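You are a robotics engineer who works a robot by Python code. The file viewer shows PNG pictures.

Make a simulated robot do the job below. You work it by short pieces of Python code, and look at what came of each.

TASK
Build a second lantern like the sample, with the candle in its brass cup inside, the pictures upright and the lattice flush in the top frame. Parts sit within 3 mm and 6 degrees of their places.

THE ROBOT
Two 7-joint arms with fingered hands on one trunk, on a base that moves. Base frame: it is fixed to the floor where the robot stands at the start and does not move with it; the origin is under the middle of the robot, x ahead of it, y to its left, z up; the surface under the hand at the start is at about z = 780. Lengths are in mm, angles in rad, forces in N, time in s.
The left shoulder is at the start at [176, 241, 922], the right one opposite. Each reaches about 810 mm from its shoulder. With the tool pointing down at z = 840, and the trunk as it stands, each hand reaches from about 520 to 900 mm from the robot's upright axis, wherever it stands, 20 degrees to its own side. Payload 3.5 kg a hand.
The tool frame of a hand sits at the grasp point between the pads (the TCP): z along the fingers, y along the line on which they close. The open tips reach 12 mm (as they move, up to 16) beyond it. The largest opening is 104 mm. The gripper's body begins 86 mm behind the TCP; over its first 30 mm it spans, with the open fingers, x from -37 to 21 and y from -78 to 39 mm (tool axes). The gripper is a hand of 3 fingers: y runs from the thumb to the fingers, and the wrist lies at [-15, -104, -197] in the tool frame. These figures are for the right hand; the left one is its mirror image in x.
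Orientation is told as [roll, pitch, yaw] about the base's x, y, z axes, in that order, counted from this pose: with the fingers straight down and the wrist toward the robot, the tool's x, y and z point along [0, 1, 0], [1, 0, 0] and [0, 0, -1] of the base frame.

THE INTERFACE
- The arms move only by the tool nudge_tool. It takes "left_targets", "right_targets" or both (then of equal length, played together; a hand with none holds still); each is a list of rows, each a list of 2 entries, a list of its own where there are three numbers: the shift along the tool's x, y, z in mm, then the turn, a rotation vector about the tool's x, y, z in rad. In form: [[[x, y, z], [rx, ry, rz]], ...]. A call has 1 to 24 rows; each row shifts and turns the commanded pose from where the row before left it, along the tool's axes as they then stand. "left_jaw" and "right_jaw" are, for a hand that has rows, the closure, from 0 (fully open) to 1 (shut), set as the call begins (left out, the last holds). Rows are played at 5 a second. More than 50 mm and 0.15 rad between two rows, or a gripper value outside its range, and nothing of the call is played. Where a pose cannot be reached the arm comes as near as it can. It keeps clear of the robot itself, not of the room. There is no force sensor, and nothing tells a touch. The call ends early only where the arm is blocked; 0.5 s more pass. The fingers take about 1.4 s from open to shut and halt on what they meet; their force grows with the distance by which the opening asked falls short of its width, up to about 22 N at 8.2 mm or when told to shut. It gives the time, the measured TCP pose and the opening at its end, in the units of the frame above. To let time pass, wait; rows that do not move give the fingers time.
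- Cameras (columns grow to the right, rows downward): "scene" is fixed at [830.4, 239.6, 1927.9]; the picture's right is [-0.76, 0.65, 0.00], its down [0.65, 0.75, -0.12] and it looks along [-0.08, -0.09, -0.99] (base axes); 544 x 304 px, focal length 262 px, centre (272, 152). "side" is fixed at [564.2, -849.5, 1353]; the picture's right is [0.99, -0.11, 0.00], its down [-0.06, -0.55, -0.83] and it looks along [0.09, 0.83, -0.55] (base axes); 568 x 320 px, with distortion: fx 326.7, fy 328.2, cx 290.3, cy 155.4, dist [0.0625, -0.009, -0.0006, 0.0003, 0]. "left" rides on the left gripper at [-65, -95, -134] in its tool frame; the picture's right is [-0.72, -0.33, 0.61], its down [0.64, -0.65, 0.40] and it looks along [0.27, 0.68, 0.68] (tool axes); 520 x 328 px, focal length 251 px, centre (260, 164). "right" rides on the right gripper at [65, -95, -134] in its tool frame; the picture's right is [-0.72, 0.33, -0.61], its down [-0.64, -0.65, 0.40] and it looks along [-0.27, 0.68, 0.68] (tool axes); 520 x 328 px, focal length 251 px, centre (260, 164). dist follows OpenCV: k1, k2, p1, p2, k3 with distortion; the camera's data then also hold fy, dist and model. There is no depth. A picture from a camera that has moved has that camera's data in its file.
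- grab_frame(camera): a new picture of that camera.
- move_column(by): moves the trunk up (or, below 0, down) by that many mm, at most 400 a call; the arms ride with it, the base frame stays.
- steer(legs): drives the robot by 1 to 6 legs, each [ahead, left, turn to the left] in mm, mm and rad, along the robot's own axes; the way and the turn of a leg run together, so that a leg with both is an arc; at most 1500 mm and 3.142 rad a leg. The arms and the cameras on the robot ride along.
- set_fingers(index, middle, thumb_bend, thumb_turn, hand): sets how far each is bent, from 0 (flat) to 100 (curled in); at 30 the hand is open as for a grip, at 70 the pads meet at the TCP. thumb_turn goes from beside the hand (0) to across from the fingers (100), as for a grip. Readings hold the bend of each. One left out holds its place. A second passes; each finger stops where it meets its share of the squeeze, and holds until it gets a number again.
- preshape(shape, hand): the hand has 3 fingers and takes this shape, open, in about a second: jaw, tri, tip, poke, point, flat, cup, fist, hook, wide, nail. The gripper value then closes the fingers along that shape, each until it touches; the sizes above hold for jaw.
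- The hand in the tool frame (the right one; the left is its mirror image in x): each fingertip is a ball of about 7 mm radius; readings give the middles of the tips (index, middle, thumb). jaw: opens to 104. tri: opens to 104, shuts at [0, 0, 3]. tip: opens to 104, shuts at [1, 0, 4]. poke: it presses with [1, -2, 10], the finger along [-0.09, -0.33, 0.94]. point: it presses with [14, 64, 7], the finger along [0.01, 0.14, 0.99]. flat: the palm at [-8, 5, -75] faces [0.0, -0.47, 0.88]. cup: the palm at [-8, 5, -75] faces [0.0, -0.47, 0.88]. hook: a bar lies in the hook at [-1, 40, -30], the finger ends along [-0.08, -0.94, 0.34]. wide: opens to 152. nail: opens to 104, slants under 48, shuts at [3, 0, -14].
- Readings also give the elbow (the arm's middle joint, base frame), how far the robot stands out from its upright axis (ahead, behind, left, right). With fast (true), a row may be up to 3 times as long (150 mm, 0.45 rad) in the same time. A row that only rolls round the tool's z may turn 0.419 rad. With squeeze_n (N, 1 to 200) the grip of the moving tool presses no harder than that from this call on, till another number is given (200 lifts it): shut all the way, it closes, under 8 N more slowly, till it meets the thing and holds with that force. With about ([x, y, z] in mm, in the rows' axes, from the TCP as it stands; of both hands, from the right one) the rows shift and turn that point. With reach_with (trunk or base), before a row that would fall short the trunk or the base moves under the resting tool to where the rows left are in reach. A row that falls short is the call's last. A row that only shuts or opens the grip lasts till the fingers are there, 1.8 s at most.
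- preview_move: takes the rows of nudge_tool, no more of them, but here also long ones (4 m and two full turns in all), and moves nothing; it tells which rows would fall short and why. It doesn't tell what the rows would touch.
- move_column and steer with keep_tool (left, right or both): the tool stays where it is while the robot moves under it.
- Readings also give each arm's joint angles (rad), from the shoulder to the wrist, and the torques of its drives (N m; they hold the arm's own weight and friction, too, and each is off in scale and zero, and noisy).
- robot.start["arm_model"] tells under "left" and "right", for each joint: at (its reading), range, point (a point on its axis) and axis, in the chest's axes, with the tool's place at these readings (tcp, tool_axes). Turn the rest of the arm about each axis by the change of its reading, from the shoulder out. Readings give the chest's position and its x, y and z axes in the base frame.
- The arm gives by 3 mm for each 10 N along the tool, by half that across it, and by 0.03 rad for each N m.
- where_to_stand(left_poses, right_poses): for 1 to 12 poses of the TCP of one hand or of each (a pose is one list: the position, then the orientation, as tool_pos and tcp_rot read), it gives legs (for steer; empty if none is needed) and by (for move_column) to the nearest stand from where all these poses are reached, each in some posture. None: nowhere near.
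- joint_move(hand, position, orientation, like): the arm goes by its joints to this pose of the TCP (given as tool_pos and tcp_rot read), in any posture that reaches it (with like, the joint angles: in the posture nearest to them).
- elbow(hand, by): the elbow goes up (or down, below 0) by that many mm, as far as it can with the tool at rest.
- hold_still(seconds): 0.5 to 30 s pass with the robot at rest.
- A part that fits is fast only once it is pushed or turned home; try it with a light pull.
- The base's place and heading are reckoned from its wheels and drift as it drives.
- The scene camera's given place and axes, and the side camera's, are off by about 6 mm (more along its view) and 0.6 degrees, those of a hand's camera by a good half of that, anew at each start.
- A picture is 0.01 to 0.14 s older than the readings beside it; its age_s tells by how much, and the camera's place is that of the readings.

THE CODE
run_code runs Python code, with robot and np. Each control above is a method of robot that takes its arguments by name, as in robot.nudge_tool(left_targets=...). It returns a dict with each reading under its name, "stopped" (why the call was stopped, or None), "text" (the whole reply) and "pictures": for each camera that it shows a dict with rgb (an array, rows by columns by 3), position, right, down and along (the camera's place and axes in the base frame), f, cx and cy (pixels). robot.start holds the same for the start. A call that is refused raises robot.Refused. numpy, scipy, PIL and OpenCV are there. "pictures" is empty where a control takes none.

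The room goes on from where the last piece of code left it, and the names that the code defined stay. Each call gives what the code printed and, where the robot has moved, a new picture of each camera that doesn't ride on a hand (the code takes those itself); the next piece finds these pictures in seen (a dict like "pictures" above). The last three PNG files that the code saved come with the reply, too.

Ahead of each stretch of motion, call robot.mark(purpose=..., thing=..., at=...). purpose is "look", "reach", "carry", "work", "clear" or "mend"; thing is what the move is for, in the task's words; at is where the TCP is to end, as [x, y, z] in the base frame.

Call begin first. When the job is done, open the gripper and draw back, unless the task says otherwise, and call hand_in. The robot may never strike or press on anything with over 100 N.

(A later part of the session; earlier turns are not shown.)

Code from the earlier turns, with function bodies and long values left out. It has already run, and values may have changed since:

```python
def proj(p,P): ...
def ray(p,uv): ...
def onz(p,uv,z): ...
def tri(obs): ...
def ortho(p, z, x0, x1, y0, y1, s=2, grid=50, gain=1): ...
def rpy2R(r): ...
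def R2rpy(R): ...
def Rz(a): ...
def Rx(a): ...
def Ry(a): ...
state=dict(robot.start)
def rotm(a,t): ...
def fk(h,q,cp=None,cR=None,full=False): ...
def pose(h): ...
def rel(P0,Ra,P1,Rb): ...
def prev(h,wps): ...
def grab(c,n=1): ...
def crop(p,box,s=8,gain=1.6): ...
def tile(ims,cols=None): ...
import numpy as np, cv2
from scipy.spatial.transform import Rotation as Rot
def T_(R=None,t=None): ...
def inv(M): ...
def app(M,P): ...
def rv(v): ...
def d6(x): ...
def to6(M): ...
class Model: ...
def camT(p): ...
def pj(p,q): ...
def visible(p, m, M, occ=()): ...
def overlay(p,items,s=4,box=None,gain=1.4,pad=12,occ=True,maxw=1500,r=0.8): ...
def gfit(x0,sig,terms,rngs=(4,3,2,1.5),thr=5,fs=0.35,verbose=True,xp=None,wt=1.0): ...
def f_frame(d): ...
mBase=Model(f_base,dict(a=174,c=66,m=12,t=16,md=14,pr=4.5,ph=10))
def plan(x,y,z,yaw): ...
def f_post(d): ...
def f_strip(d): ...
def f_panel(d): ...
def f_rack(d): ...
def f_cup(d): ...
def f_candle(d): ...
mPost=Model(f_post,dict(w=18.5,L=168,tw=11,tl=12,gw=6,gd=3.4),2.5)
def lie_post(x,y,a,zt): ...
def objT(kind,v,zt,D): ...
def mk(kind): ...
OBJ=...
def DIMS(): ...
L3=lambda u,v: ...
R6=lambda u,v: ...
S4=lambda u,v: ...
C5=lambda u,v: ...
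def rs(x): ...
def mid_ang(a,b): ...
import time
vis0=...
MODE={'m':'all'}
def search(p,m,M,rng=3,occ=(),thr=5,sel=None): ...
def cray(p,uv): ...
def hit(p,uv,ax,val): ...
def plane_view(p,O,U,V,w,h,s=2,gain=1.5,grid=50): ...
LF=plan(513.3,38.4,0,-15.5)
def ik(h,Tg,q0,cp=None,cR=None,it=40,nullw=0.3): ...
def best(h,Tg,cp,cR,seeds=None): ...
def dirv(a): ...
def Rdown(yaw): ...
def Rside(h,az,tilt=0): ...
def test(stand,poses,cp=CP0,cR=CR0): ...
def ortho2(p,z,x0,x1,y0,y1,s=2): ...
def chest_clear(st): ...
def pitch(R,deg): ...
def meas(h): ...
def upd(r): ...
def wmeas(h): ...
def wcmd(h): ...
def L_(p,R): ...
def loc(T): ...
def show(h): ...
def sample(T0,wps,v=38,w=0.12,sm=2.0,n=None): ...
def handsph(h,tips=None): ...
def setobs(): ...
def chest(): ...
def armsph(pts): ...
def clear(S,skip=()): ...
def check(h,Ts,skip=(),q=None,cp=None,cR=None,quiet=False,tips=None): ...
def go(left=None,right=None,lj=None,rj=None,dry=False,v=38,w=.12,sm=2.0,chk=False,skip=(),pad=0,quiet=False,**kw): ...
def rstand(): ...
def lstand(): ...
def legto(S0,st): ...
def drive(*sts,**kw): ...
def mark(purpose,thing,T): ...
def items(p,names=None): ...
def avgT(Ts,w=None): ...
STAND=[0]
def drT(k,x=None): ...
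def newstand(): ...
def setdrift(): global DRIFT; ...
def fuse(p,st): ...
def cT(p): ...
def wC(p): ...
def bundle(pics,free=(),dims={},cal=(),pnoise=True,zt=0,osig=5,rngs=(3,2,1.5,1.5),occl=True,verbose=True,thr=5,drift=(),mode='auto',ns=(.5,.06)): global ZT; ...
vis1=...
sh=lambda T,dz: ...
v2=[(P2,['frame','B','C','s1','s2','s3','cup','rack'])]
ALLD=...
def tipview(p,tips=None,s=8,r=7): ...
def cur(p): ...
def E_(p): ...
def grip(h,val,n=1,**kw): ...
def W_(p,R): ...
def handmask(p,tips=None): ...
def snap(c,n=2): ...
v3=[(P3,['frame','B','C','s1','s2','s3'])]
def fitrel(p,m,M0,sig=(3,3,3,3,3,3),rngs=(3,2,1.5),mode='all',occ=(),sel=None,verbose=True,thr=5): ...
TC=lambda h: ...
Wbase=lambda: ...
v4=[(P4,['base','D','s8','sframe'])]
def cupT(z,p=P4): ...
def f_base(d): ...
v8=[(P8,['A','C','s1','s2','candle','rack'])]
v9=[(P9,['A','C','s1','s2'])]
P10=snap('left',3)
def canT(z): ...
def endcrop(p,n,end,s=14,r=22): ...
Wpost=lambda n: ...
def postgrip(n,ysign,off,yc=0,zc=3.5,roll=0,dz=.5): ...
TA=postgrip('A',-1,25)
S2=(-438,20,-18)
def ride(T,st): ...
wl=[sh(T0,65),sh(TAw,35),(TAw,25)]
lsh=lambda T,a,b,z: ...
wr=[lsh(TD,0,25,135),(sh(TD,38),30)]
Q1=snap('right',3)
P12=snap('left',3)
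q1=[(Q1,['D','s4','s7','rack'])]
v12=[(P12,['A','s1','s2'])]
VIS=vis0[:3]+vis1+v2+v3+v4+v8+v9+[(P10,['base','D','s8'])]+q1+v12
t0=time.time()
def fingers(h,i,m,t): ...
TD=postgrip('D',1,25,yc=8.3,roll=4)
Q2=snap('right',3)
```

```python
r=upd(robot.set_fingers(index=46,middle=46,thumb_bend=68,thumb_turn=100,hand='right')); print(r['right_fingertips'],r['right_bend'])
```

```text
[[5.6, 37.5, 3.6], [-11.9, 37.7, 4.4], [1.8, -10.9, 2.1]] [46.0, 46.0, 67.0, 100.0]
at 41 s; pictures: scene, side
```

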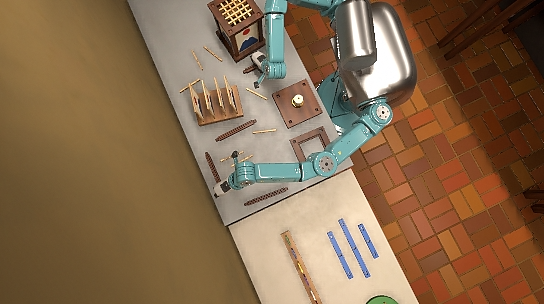

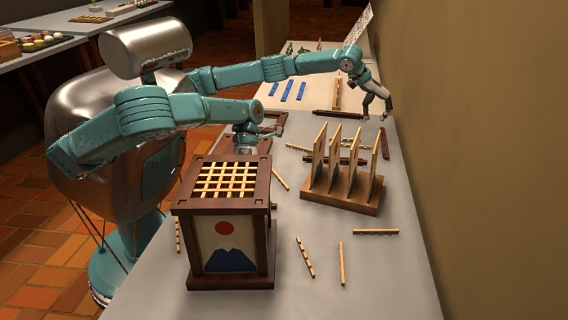

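```python
TD=postgrip('D',1,25,yc=12.5,zc=2.4,roll=7,dz=.2)
go(right=[E_(Q2)@TD],v=8,sm=1)
fingers('right',70,70,88)
Q3=snap('right',3); bundle([(Q3,['s7','s4'])],verbose=2,ns=(.3,.06))
MD=fitrel(Q3,mPost,items(Q3,['D'])[0][1],(2,2,2,3,3,3)); GD=TC('right')@MD; print(GD)
overlay(Q3,[(mPost,MD)],6).save('a.png')
```

```text
right at [  84.69 -220.93  790.8 ] rpy [  0.06  -6.88 -85.7 ] err(tool) [-0.83  0.79 -1.12  0.12  0.17 -0.18] open 32.1 q [ 2.62  0.13 -2.06  1.76  1.81 -1.83  2.71] elb [ -60. -324. 1080.]
tips [  7.2  27.4   6.4 -11.7  25.6   9.    1.   -1.4  -0.1] [51.0, 53.0, 74.0, 100.0] 14.3
fit 133:0.13 62:0.26
zt [780.94]±0.00; ('n', 0) [ 0.21  0.21 -0.09 -0.03  0.01 -0.01]±0.20
fit 173:0.14
d [ 0.07 -0.17 -0.62 -0.78 -0.6  19.97] sd [0.58 0.62 0.12 0.5  0.34 0.5 ]
[[  0.01  -0.01   1.   -26.25]
 [  0.46   0.89   0.01   9.55]
 [ -0.89   0.46   0.01   4.65]
 [  0.     0.     0.     1.  ]]
at 44 s; pictures: scene, side, a.png
```

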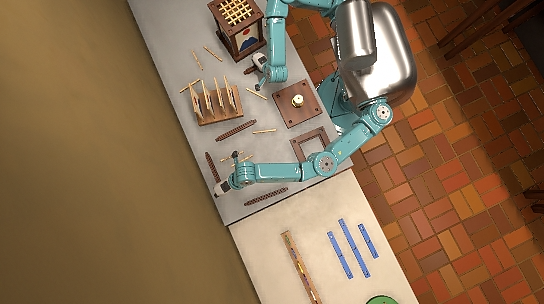

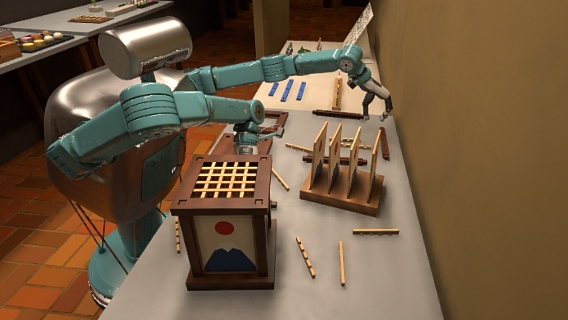

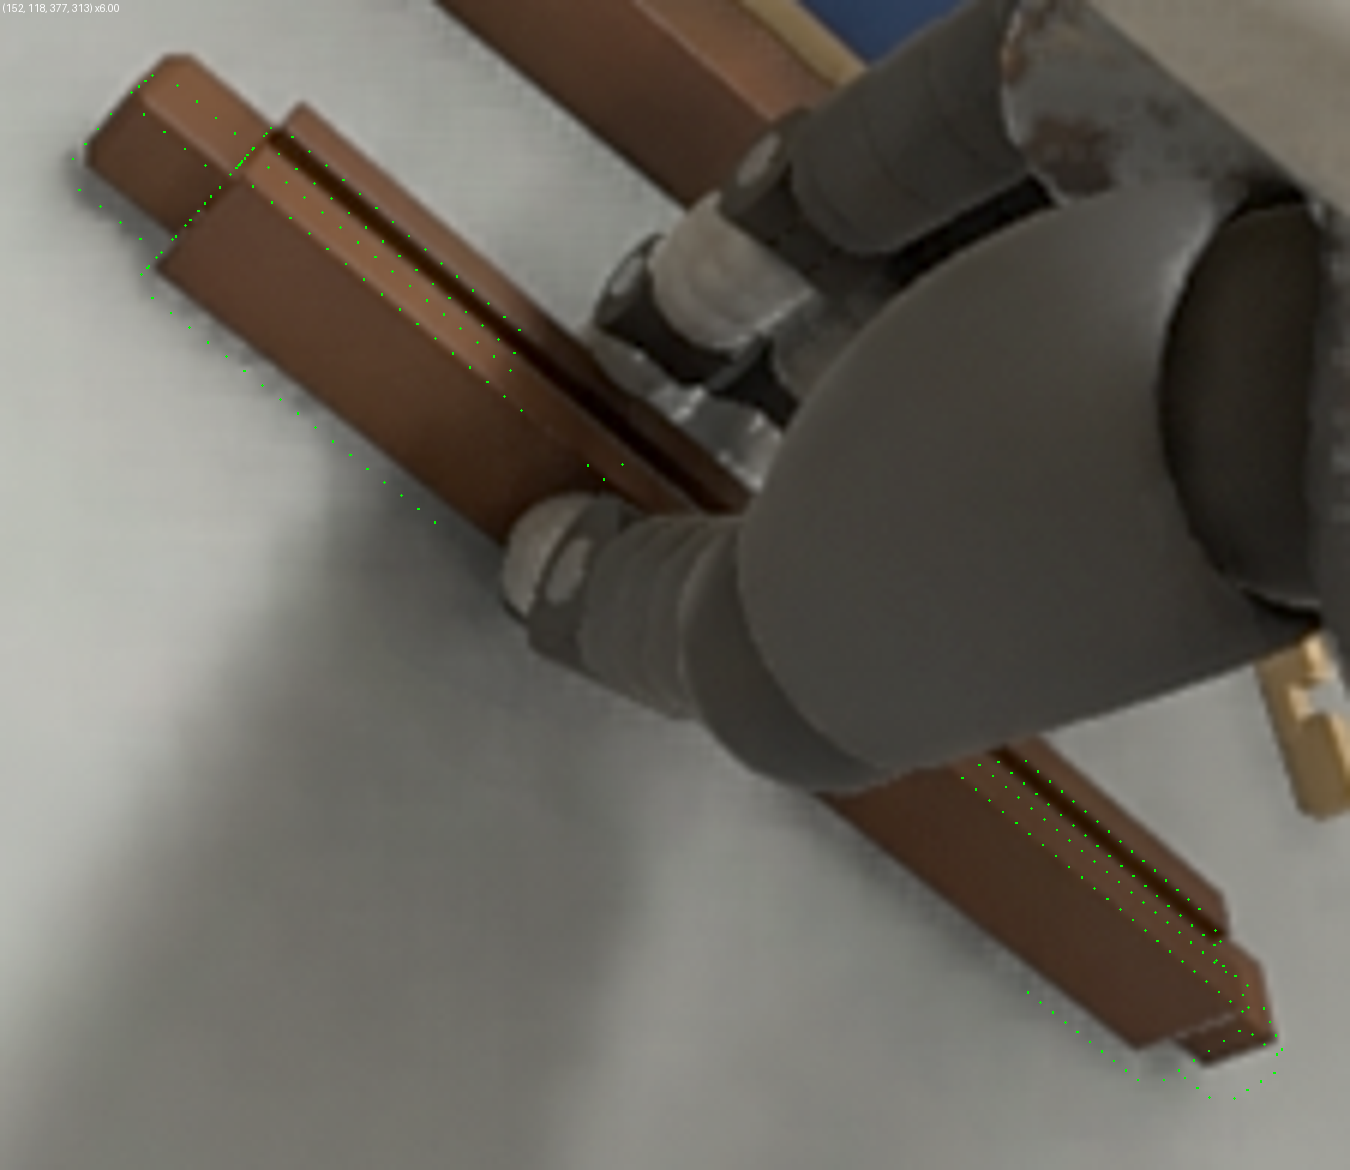

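```python
def score(p,m,M,occ=(),sel=None):
    MODE['m']='all'; ok,_=visible(p,m,M,occ); 
    if sel is not None: ok&=sel
    idx,uv,n,w=search(p,m,M,1.5,occ,3,sel)
    r=((pj(p,app(M,m.P[idx]))-uv)*n).sum(1); return (w**2*np.exp(-(r/.45)**2)).sum()
def multifit(p,m,M0,starts,sig=(2,2,2,2,2,4),occ=(),sel=None,rngs=(2,1.5),top=3):
    out=[]
    for s in starts:
        M=fitrel(p,m,M0@d6(np.array(s,float)),sig,rngs,occ=occ,sel=sel,verbose=False); out.append((score(p,m,M,occ,sel),M))
    out.sort(key=lambda o:-o[0])
    for s,M in out[:top]: print(round(s,1),to6(inv(M0)@M))
    return out[0][1]
M0=items(Q3,['D'])[0][1]
MD=multifit(Q3,mPost,M0,[(x,y,0,0,0,r) for x in(0,1.5,3) for y in(-1,1,3) for r in(10,20)])
GD=TC('right')@MD; print(GD,np.degrees(np.arctan2(GD[1,0],-GD[2,0])))
overlay(Q3,[(mPost,MD)],6).save('a.png')
```

```text
121.3 [ 1.63  2.42 -0.57  0.67  0.47  6.49]
120.2 [ 1.86  2.18 -0.59  0.74  0.53  6.51]
116.9 [ 2.03  1.99 -0.62  0.63  0.45  6.5 ]
[[ -0.01   0.01   1.   -26.19]
 [  0.24   0.97  -0.01  12.31]
 [ -0.97   0.24  -0.01   3.43]
 [  0.     0.     0.     1.  ]] 13.842839642848618
at 44 s; pictures: a.png
```

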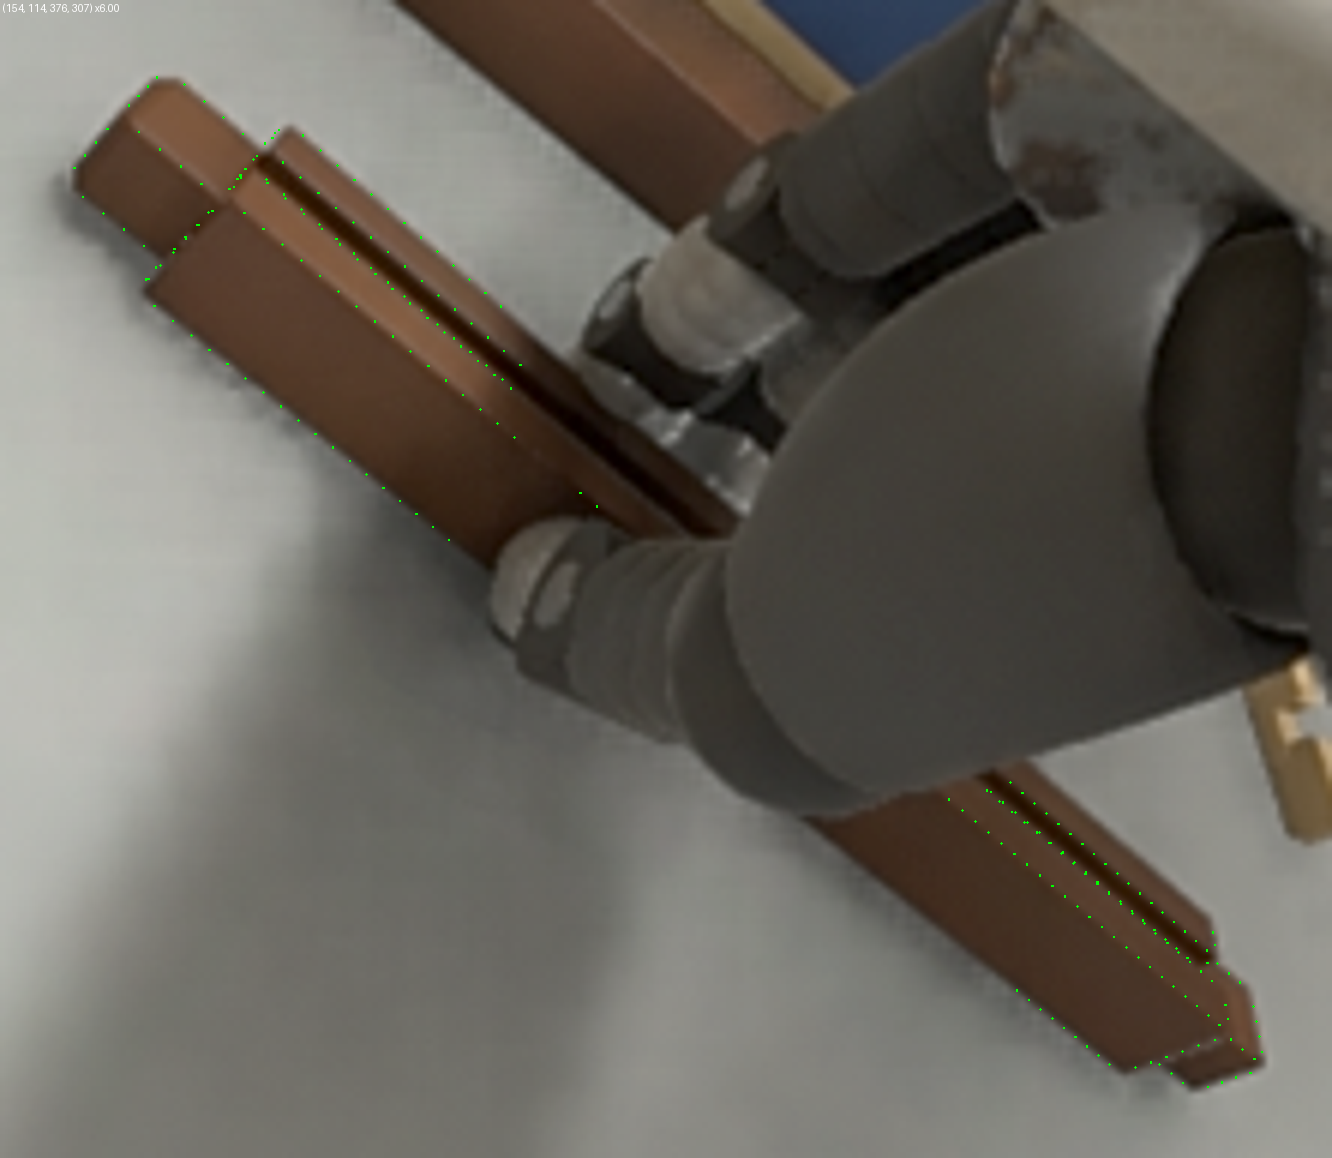

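```python
HELD={'left':None,'right':None}
def postsph(G): return np.c_[app(G,[[0,0,z] for z in np.linspace(-90,90,9)]),np.full(9,11)]
HELD['right']=postsph(GD)
_hs=handsph
def handsph(h,tips=None):
    S=_hs(h,tips); return S if HELD[h] is None else np.vstack([S,HELD[h]])
T0=wcmd('right'); TRw=L_([45,-215,1045],Rdown(0))
wr=[sh(T0,50),L_([70,-170,930],Rdown(-45)),L_([55,-170,1015],Rdown(-10)),TRw]
go(right=wr,dry=True)
```

```text
right 16 rows ikerr 0 margin (np.float64(0.15), 1, 4) q [ 2.74  0.63 -1.28  1.78  1.74 -1.78  1.05] elb [-148. -452. 1096.] {('table', 'hand'): (5, 0, 21), ('sample', 'arm'): (46, 0, 1), ('sample', 'hand'): (14, 12, 21)}
arm-arm 250.0
every row is in reach
at 44 s; pictures: scene, side
```

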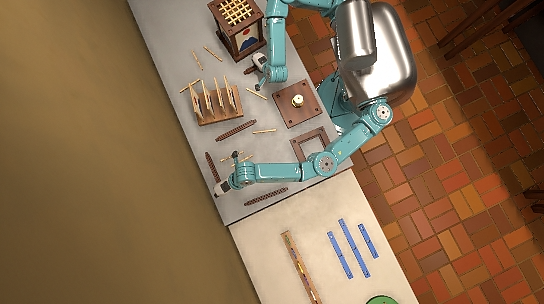

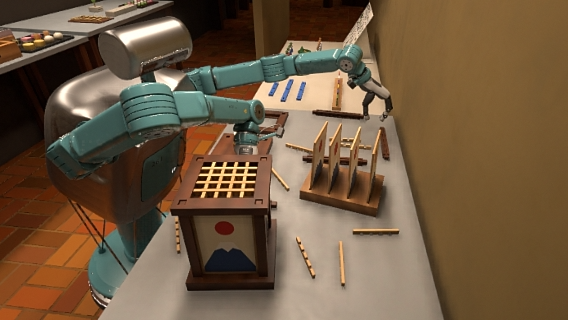

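```python
TRw=L_([45,-180,1045],Rdown(0))
wr=[sh(T0,50),L_([70,-165,930],Rdown(-45)),L_([55,-160,1015],Rdown(-10)),TRw]
mark('carry','post',TRw)
go(right=wr,chk=True)
Q4=snap('right',2); MD=fitrel(Q4,mPost,MD,(1,1,1,1,1,2)); print(state['right_fingertips'])
mark('reach','post',TA)
drive(S2); newstand()
P13=snap('left',3); Q5=snap('right',2)
bundle([(P13,['A','s1','s2','C','rack']),(Q5,['C','s4','rack','s5','s7'])],drift=[STAND[0]],rngs=(5,3,2,1.5))
show('left')
tile([overlay(P13,items(P13,['A','s1','s2','C','rack']),2,box=(0,0,520,328)),overlay(Q5,items(Q5,['C','s4','rack','s5','s7'])+[(mPost,MD)],2,box=(0,0,520,328))],1).save('a.png')
```

```text
right 16 rows ikerr 0 margin (np.float64(0.15), 1, 4) q [ 2.75  0.53 -1.29  1.75  1.74 -1.78  1.13] elb [-135. -428. 1107.] {('table', 'hand'): (5, 0, 21), ('sample', 'arm'): (46, 0, 1), ('sample', 'hand'): (24, 12, 21)}
arm-arm 250.0
right at [  44.96 -180.49 1045.5 ] rpy [0.06 0.11 0.19] err(tool) [-0.49 -0.04 -0.5   0.11  0.06 -0.19] open 14.6 q [ 2.81  0.55 -1.38  1.75  1.78 -1.71  1.11] elb [-151. -430. 1118.]
fit 168:0.57
d [ 0.06 -0.06 -0.31  0.35  0.09  0.42] sd [0.41 0.52 0.18 0.34 0.26 0.8 ]
[[7.2, 24.6, 8.0], [-11.7, 23.4, 9.1], [3.5, -3.2, 0.2]]
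stand [-437.3    19.41  -18.09] t 48.4
fit 342:0.18 0 64:0.10 30:0.38 0 593:0.31 186:0.11 176:0.16 189:0.10 0
zt [780.94]±0.00; ('dr', 2) [-0.76  3.23  0.83]±0.41
left at [453.14 103.25 839.6 ] rpy [ 0.06  0.   -0.17] err(tool) [0. 0. 0. 0. 0. 0.] open 31.9 q [ 2.18  0.52 -1.42  0.74  1.17 -1.26  0.54] elb [103. 231. 972.]
at 48 s; pictures: scene, side, a.png
```

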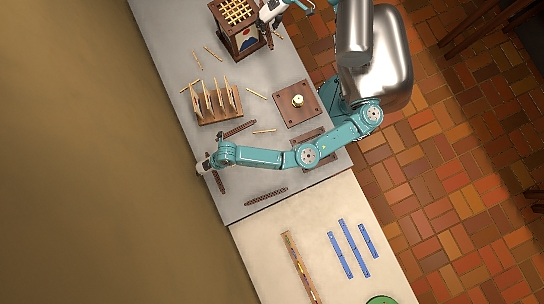

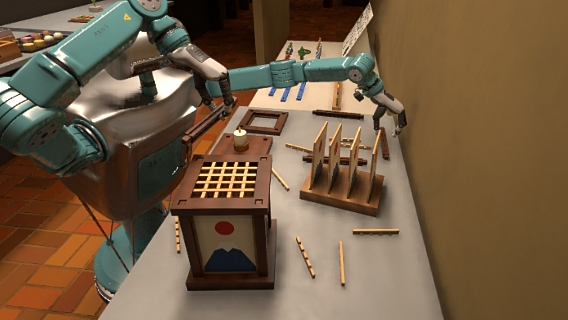

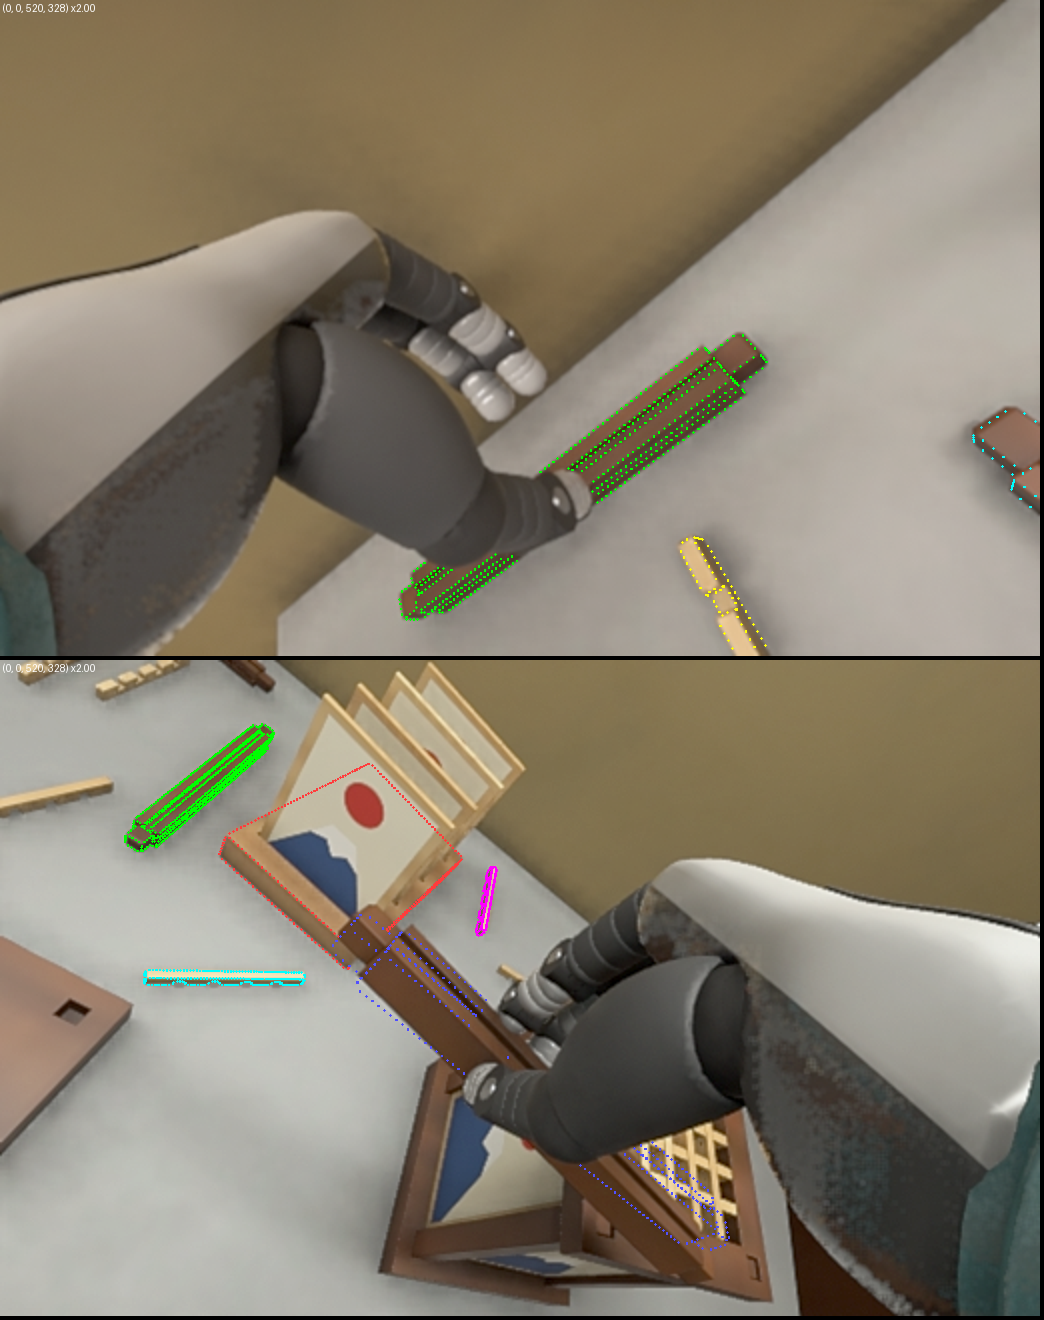

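```python
def inhand(p,G,starts,m=None,sig=(2,2,2,2,2,4),top=2,**kw):
    """starts: tool-frame perturbations about the TCP"""
    m=m or mPost; h=p['cam']; Ti=inv(TC(h)); out=[]
    for s in starts:
        M=fitrel(p,m,Ti@d6(np.array(s,float))@G,sig,kw.get('rngs',(3,2,1.5)),verbose=False,sel=kw.get('sel')); out.append((score(p,m,M,sel=kw.get('sel')),M))
    out.sort(key=lambda o:-o[0])
    for s,M in out[:top]: print(round(s,1),to6(TC(h)@M@inv(G)))
    return TC(h)@out[0][1]
st=[(0,y,0,rx,ry,rz) for y in(-2,) for rx in(0,6) for ry in(4,8,12,16,20) for rz in(-4,0,4)]
G4=inhand(Q4,GD,st); G5=inhand(Q5,G4,[np.zeros(6),(0,0,0,0,2,0)])
print(G5,loc(cur(Q5)@G5)@[0,0,-97,1]); print(state['right_fingertips'],state['right_bend'])
tile([overlay(p,[(mPost,inv(TC('right'))@G)],3.5) for p,G in((Q4,G4),(Q5,G5))]).save('a.png')
```

```text
160.5 [ 1.5  -3.25  0.61 -1.71  2.37  5.17]
159.8 [ 1.56 -3.25  0.59 -1.61  2.35  5.18]
168.9 [-0.    0.1   0.1   0.12 -0.25  0.27]
150.0 [ 0.02  0.35  0.4   0.07  0.53 -0.37]
[[ -0.06  -0.07   1.   -25.6 ]
 [  0.21   0.97   0.08   6.75]
 [ -0.98   0.21  -0.05   4.82]
 [  0.     0.     0.     1.  ]] [   7.22 -347.6  1036.19    1.  ]
[[7.2, 24.6, 8.0], [-11.7, 23.4, 9.1], [3.5, -3.2, 0.2]] [52.0, 55.0, 73.0, 100.0]
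at 48 s; pictures: a.png
```

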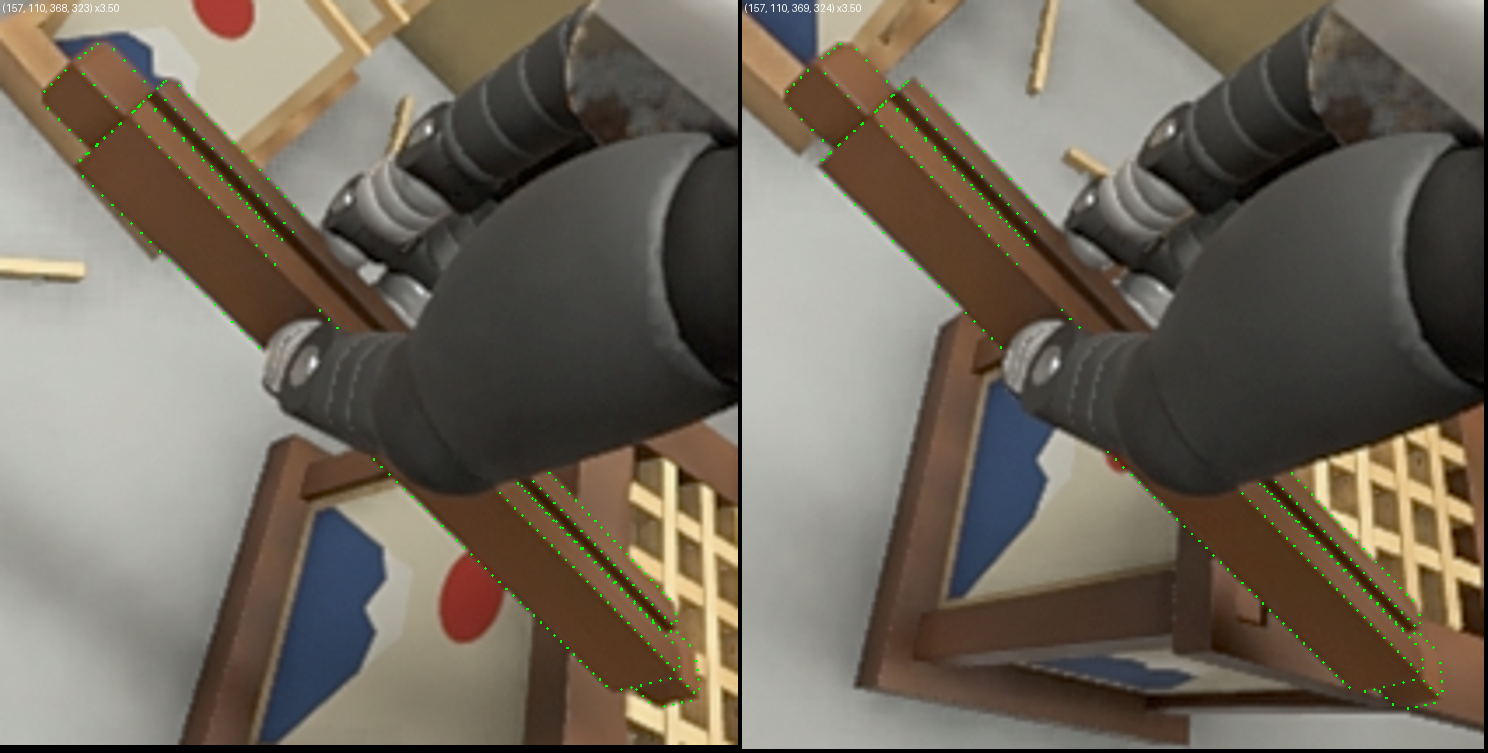

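```python
GD=G5; HELD['right']=postsph(GD)
bundle([(P13,['A','s2','C'])],verbose=2)
TA=postgrip('A',-1,25,yc=-.5,zc=3.4,dz=0.2)
print(to6(inv(cur(P13))@TA))
go(left=[E_(P13)@TA],v=16)
grip('left',1)
P14=snap('left',3); bundle([(P14,['s2','C'])],verbose=2,ns=(.3,.06))
GA=inhand(P14,inv(cur(P14))@Wpost('A'),[(0,y,0,r,0,0) for y in(-2,0,2) for r in(-5,0,5)]); print(GA)
overlay(P14,[(mPost,inv(TC('left'))@GA)],5).save('a.png')
```

```text
fit 342:0.18 64:0.10 30:0.40
zt [780.94]±0.00; ('n', 0) [ 0.25  0.41  0.01 -0.02  0.    0.05]±0.19
[-0.39  1.69 46.64 -0.04 -0.18  0.01]
left at [453.72 103.73 792.7 ] rpy [ 0.    0.   -0.17] err(tool) [ 0.83 -1.1   0.26  0.04  0.12 -0.01] open 31.9 q [ 2.09  0.56 -1.42  0.83  1.13 -1.2   0.61] elb [104. 245. 944.]
left at [453.66 103.61 792.5 ] rpy [ 0.    0.   -0.17] err(tool) [ 0.71 -1.17  0.46  0.04  0.12 -0.01] open 11.5 q [ 2.09  0.56 -1.42  0.83  1.13 -1.2   0.6 ] elb [104. 245. 944.]
tips [ -6.   12.1   4.4  11.5  11.4   4.2   0.  -14.9   3.2] bend [67.0, 66.0, 64.0, 100.0]
fit 62:0.21 20:0.23
zt [780.94]±0.00; ('n', 0) [ 0.61 -0.21 -0.23  0.    0.06 -0.04]±0.15
169.1 [-0.93 -3.22 -1.58  0.8  -0.72  1.22]
168.9 [-0.92 -3.24 -1.61  0.74 -0.73  1.23]
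[[ 0.01  0.02 -1.   24.58]
 [ 0.01 -1.   -0.02 -2.1 ]
 [-1.   -0.01 -0.01  1.58]
 [ 0.    0.    0.    1.  ]]
at 51 s; pictures: scene, side, a.png
```

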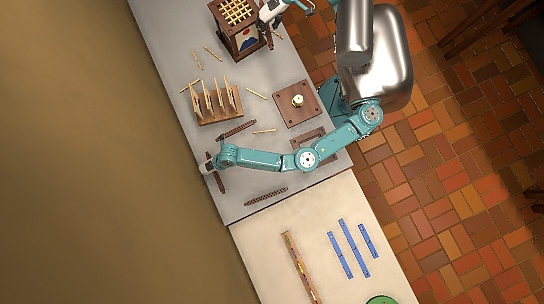

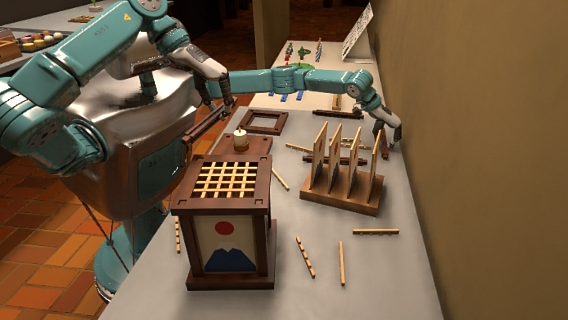

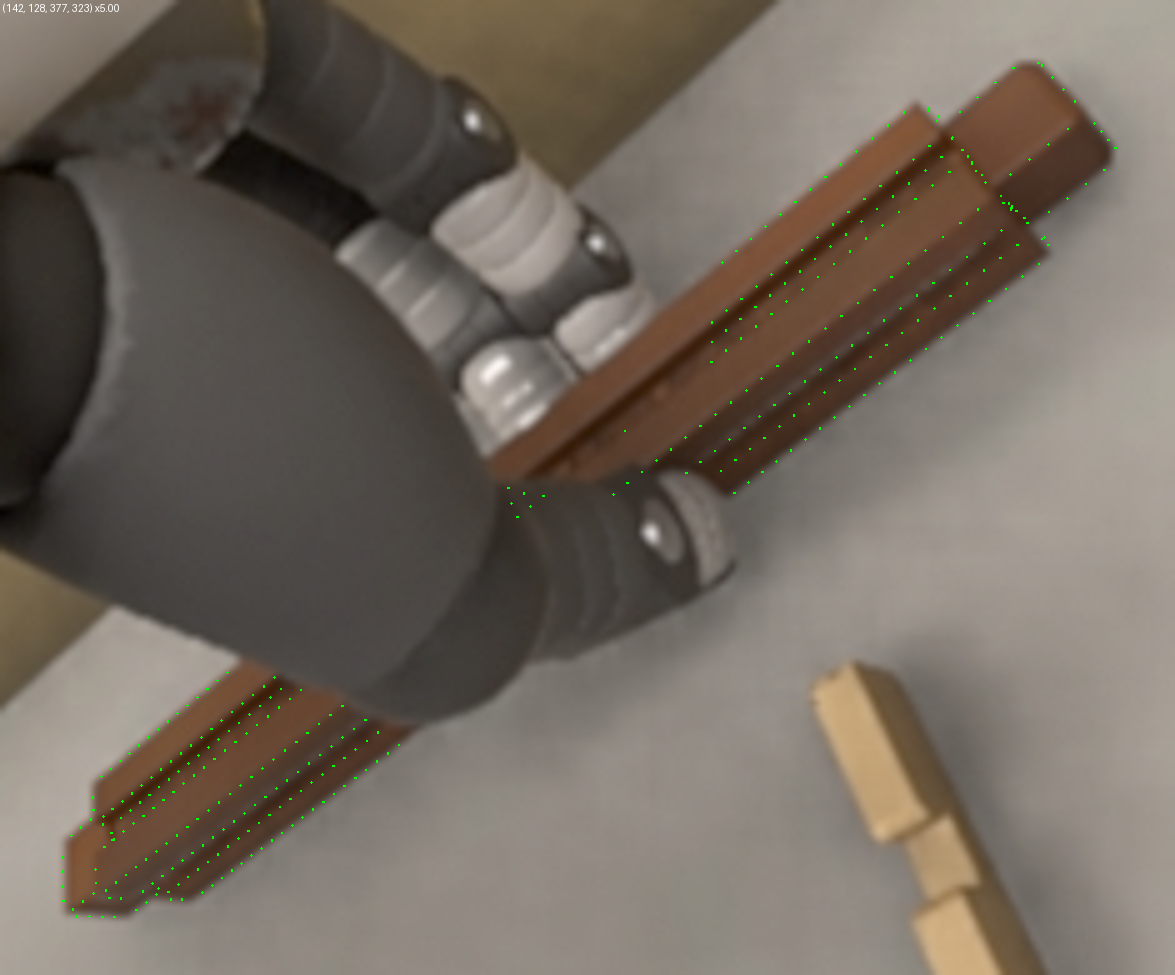

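```python
HELD['left']=postsph(GA)
CORN={'FL':(1,1,180),'FR':(1,-1,90),'NR':(-1,-1,0),'NL':(-1,1,-90)}
def Wcorner(n,flip=False,dz=0):
    sx,sy,a=CORN[n]; c=mBase.dims['c']; T=Wbase()@plan(sx*c,sy*c,mPost.dims['L']/2+dz,a)
    return T@T_(np.array([[0,1,0],[1,0,0],[0,0,-1.]])) if flip else T
def simstand(h,wps,st,T0=None,q=None,**kw):
    """check a path as it would run from stand st"""
    D=LF@plan(st[0],st[1],0,st[2])@inv(rstand()); cp,cR=chest(); T0=D@wcmd(h) if T0 is None else T0
    return check(h,sample(T0,wps),q=q,cp=app(D,cp),cR=D[:3,:3]@cR,**kw)[0]
TFR=Wcorner('FR')@inv(GA); print(loc(TFR))
T0=wcmd('left'); T1=lsh(T0,-50,0,70)
q1=check('left',sample(T0,[sh(T0,30),T1]))[0]
for st in[(-520,0,-5),(-540,-30,0),(-560,-30,0),(-560,-60,5)]:
    D=LF@plan(st[0],st[1],0,st[2])@inv(rstand()); print(st,loc(D@T1)[:3,3],loc(D@wcmd('right'))[:3,3])
    simstand('left',[lsh(TFR,40,20,45),sh(TFR,22)],st,D@T1,q1)
```

```text
[[ -0.02   1.     0.01  66.99]
 [  0.01   0.02  -1.   -63.1 ]
 [ -1.    -0.02  -0.01 913.57]
 [  0.     0.     0.     1.  ]]
left 5 rows ikerr 0 margin (np.float64(0.6), 6, 4) q [ 2.21  0.69 -1.4   1.13  1.14 -1.4   0.73] elb [ 90. 281. 973.] {('table', 'hand'): (6, 0, 21), ('wall', 'hand'): (12, 0, 9)}
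(-520, 0, -5) [282.01 270.39 862.96] [ -15.09 -135.59 1047.3 ]
left 17 rows ikerr 0 margin (np.float64(0.25), 4, 16) q [ 1.44  0.68 -0.9   2.27  0.47 -0.74  2.35] elb [-93. 378. 800.] {('table', 'arm'): (-49, 16, 0), ('base', 'hand'): (6, 16, 21), ('table', 'hand'): (29, 16, 21)}
(-540, -30, 0) [235.39 309.26 862.96] [ -25.19 -121.07 1047.3 ]
left 17 rows ikerr 0 margin (np.float64(0.39), 4, 16) q [ 1.48  0.61 -0.92  2.12  0.62 -0.63  2.19] elb [-134.  366.  802.] {('table', 'arm'): (-30, 16, 0), ('base', 'hand'): (6, 16, 21), ('table', 'hand'): (29, 16, 21)}
(-560, -30, 0) [215.39 309.26 862.96] [ -45.19 -121.07 1047.3 ]
left 17 rows ikerr 0 margin (np.float64(0.47), 4, 16) q [ 1.5   0.59 -0.92  2.04  0.68 -0.59  2.12] elb [-149.  361.  805.] {('table', 'arm'): (-16, 16, 0), ('base', 'hand'): (6, 16, 21), ('table', 'hand'): (29, 16, 21)}
(-560, -60, 5) [182.88 345.55 862.96] [ -39.21 -105.86 1047.3 ]
left 17 rows ikerr 0 margin (np.float64(0.55), 4, 16) q [ 1.53  0.53 -0.96  1.96  0.82 -0.53  1.99] elb [-172.  351.  809.] {('base', 'hand'): (6, 16, 21), ('table', 'arm'): (7, 16, 0), ('table', 'hand'): (29, 16, 21)}
at 51 s; pictures: none, as the robot has not moved
```

```python
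for st in[(-610,-30,0),(-640,-30,0),(-640,0,-5),(-640,20,-10)]:
    D=LF@plan(st[0],st[1],0,st[2])@inv(rstand()); print(st,loc(D@T1)[:3,3],loc(D@wcmd('right'))[:3,3])
    simstand('left',[lsh(TFR,50,40,50),sh(TFR,22)],st,D@T1,q1)
```

```text
(-610, -30, 0) [165.39 309.26 862.96] [ -95.19 -121.07 1047.3 ]
left 17 rows ikerr 0 margin (np.float64(0.61), 6, 0) q [ 1.56  0.54 -0.95  1.82  0.87 -0.48  1.92] elb [-185.  347.  817.] {('table', 'arm'): (22, 16, 0), ('base', 'hand'): (6, 16, 21), ('table', 'hand'): (29, 16, 21)}
(-640, -30, 0) [135.39 309.26 862.96] [-125.19 -121.07 1047.3 ]
left 17 rows ikerr 0 margin (np.float64(0.61), 6, 0) q [ 1.62  0.51 -1.    1.67  1.02 -0.42  1.78] elb [-206.  338.  830.] {('base', 'hand'): (6, 16, 21), ('table', 'arm'): (45, 16, 1), ('table', 'hand'): (29, 16, 21)}
(-640, 0, -5) [162.01 270.39 862.96] [-135.09 -135.59 1047.3 ]
left 17 rows ikerr 0 margin (np.float64(0.61), 6, 0) q [ 1.57  0.57 -0.93  1.76  0.86 -0.47  1.92] elb [-187.  347.  821.] {('table', 'arm'): (25, 16, 0), ('base', 'hand'): (6, 16, 21), ('table', 'hand'): (29, 16, 21)}
(-640, 20, -10) [182.53 219.46 862.96] [-148.82 -159.08 1047.3 ]
left 17 rows ikerr 0 margin (np.float64(0.61), 6, 0) q [ 1.52  0.67 -0.88  1.85  0.76 -0.5   2.03] elb [-172.  355.  818.] {('table', 'arm'): (10, 16, 0), ('base', 'hand'): (6, 16, 21), ('table', 'hand'): (29, 16, 21)}
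at 51 s; pictures: none, as the robot has not moved
```

```python
mark('carry','post',TFR)
go(left=[(sh(T0,30),20),T1],quiet=True)
drive((-645,-25,-2)); newstand()
P15=snap('left',2); Q6=snap('right',2)
bundle([(P15,['s1','s2','C','s3','B']),(Q6,['base','s4','s3','C','rack'])],drift=[STAND[0]],rngs=(6,4,3,2))
GA2=inhand(P15,GA,[np.zeros(6),(0,0,0,0,-2,0),(0,0,0,0,-4,0)])
tile([overlay(P15,items(P15,['s1','s2','C','s3','B'])+[(mPost,inv(TC('left'))@GA2)],2,box=(0,0,520,328)),overlay(Q6,items(Q6,['base','s4','s3','C','rack'])+[(mPost,inv(TC('right'))@GD)],2,box=(0,0,520,328))],1).save('a.png')
TFR=Wcorner('FR')@inv(GA2); wl=[lsh(TFR,50,50,50),(sh(TFR,24),22)]
go(left=wl,dry=True)
```

```text
stand [-643.73  -25.11   -1.77] t 54.7
fit 176:0.12 19:0.14 0 0 544:0.23 563:0.17 172:0.14 188:0.14 562:0.34 84:0.08
zt [780.94]±0.00; ('dr', 3) [1.86 1.84 0.71]±0.40
215.2 [ 0.64  0.59  0.78 -0.21 -0.93 -1.94]
190.3 [ 0.5   1.07  1.37 -0.33 -2.08 -1.08]
left 19 rows ikerr 0 margin (np.float64(0.61), 6, 0) q [ 1.63  0.57 -1.    1.71  1.   -0.41  1.8 ] elb [-200.  343.  832.] {('base', 'hand'): (9, 18, 21), ('table', 'arm'): (42, 18, 0)}
arm-arm 142.0
every row is in reach
at 55 s; pictures: scene, side, a.png
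```

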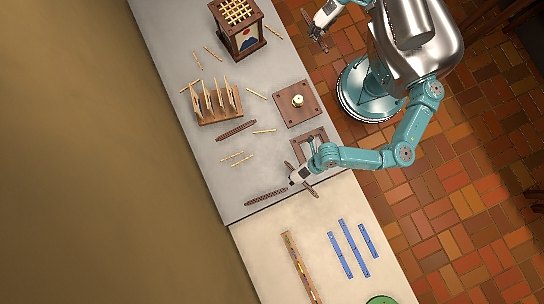

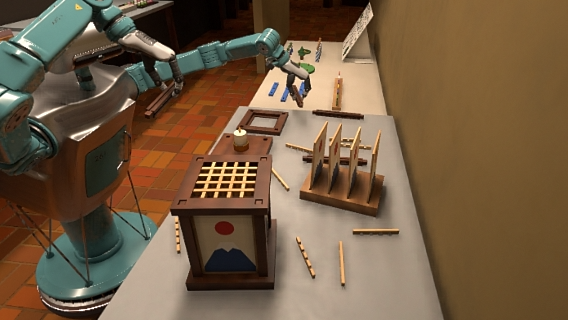

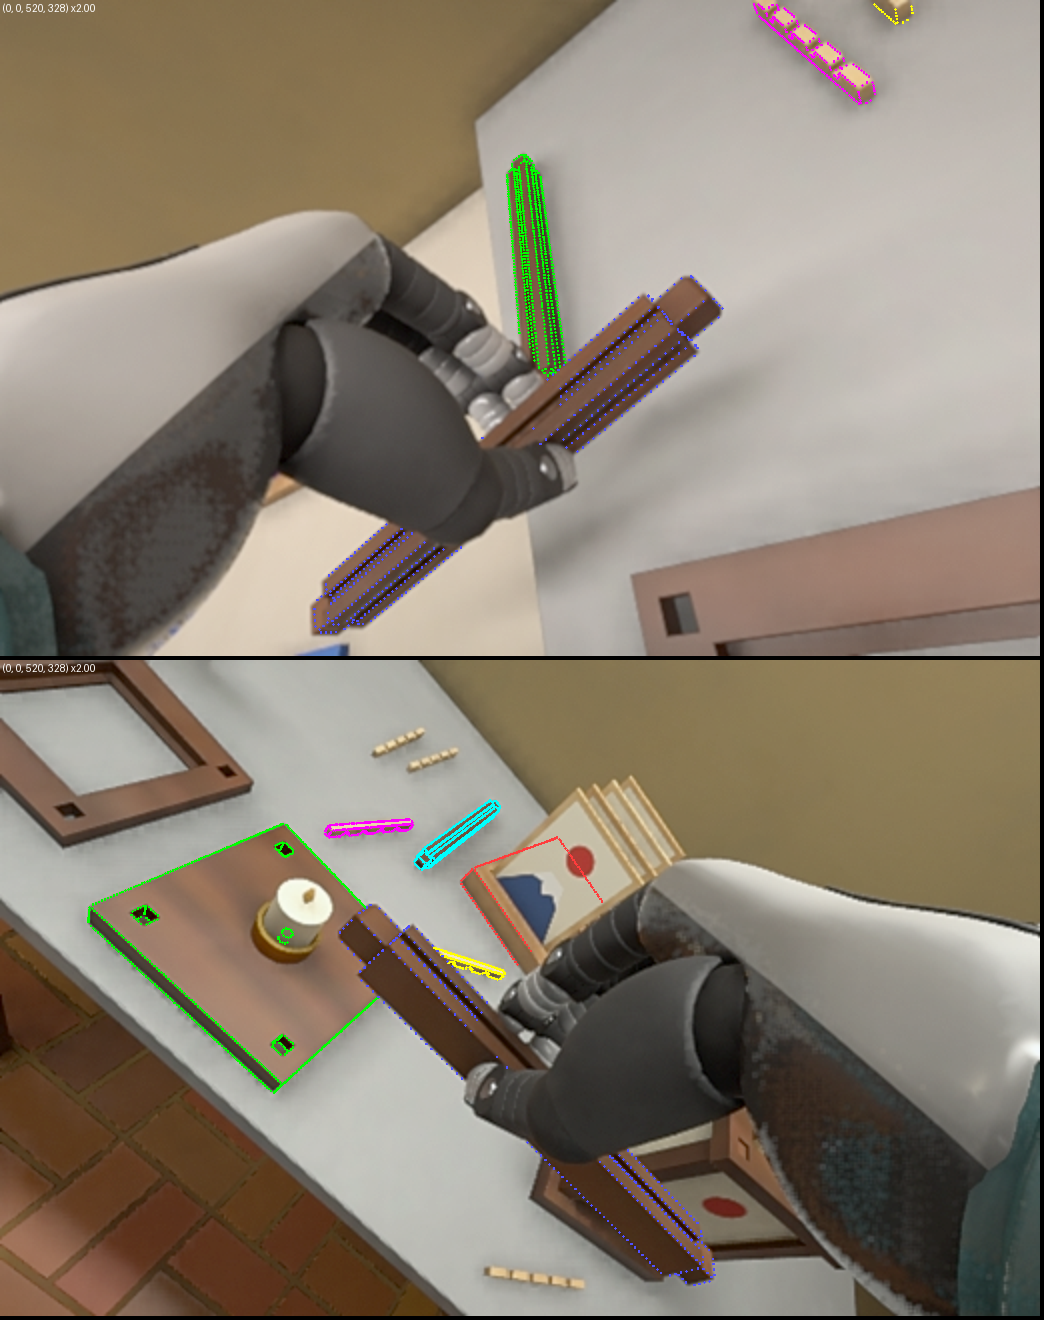

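```python
GA=GA2; HELD['left']=postsph(GA)
go(left=wl)
P16=snap('left',3); Q7=snap('right',3)
bundle([(P16,['base','s4','rack','sframe']),(Q7,['base','s3','C','frame'])],drift=[STAND[0]],verbose=2,rngs=(4,3,2,1.5))
GA=inhand(P16,GA,[np.zeros(6),(0,0,0,0,2,0),(0,0,0,0,-2,0),(0,0,0,0,0,2),(0,0,0,0,0,-2)])
def rep(p,G,W):
    D=inv(W)@cur(p)@G; s=-1 if W[2,2]>0 else 1; tip=app(cur(p)@G,[0,0,s*97.7])-app(W,[0,0,s*97.7]); print('tip off (a,b,z)',LF[:3,:3].T@tip,'rot',np.degrees(Rot.from_matrix(LF[:3,:3].T@(cur(p)@G)[:3,:3]@W[:3,:3].T@LF[:3,:3]).as_rotvec()))
rep(P16,GA,Wcorner('FR'))
overlay(P16,items(P16,['base','s4','rack','sframe'])+[(mPost,inv(TC('left'))@GA)],3,box=(0,0,520,328)).save('a.png')
overlay(Q7,items(Q7,['base'])+[(mPost,inv(wC(Q7))@cur(P16)@GA)],5).save('b.png')
```

```text
left at [ 65.83 -63.83 938.  ] rpy [-88.24  -0.69   0.57] err(tool) [ 0.18 -0.57  1.48  0.05  0.07 -0.07] open 11.1 q [ 1.62  0.56 -0.97  1.72  1.01 -0.43  1.77] elb [-200.  342.  825.]
fit 43:0.14 76:0.27 0 438:0.83 555:0.16 170:0.23 528:0.45 544:0.22
zt [780.94]±0.00; ('dr', 3) [1.25 3.54 0.75]±0.41; ('n', 0) [ 0.74 -0.66 -0.91  0.06  0.15 -0.12]±0.38; ('n', 1) [-0.05  0.35  0.92 -0.05  0.06 -0.05]±0.36
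148.5 [ 0.39 -0.05 -0.23  1.12  0.76  1.29]
145.5 [ 0.32 -0.25 -0.51  0.42  0.67  1.33]
tip off (a,b,z) [ 0.17  2.55 24.61] rot [ 0.66 -1.15 -1.23]
at 59 s; pictures: scene, side, a.png, b.png
```

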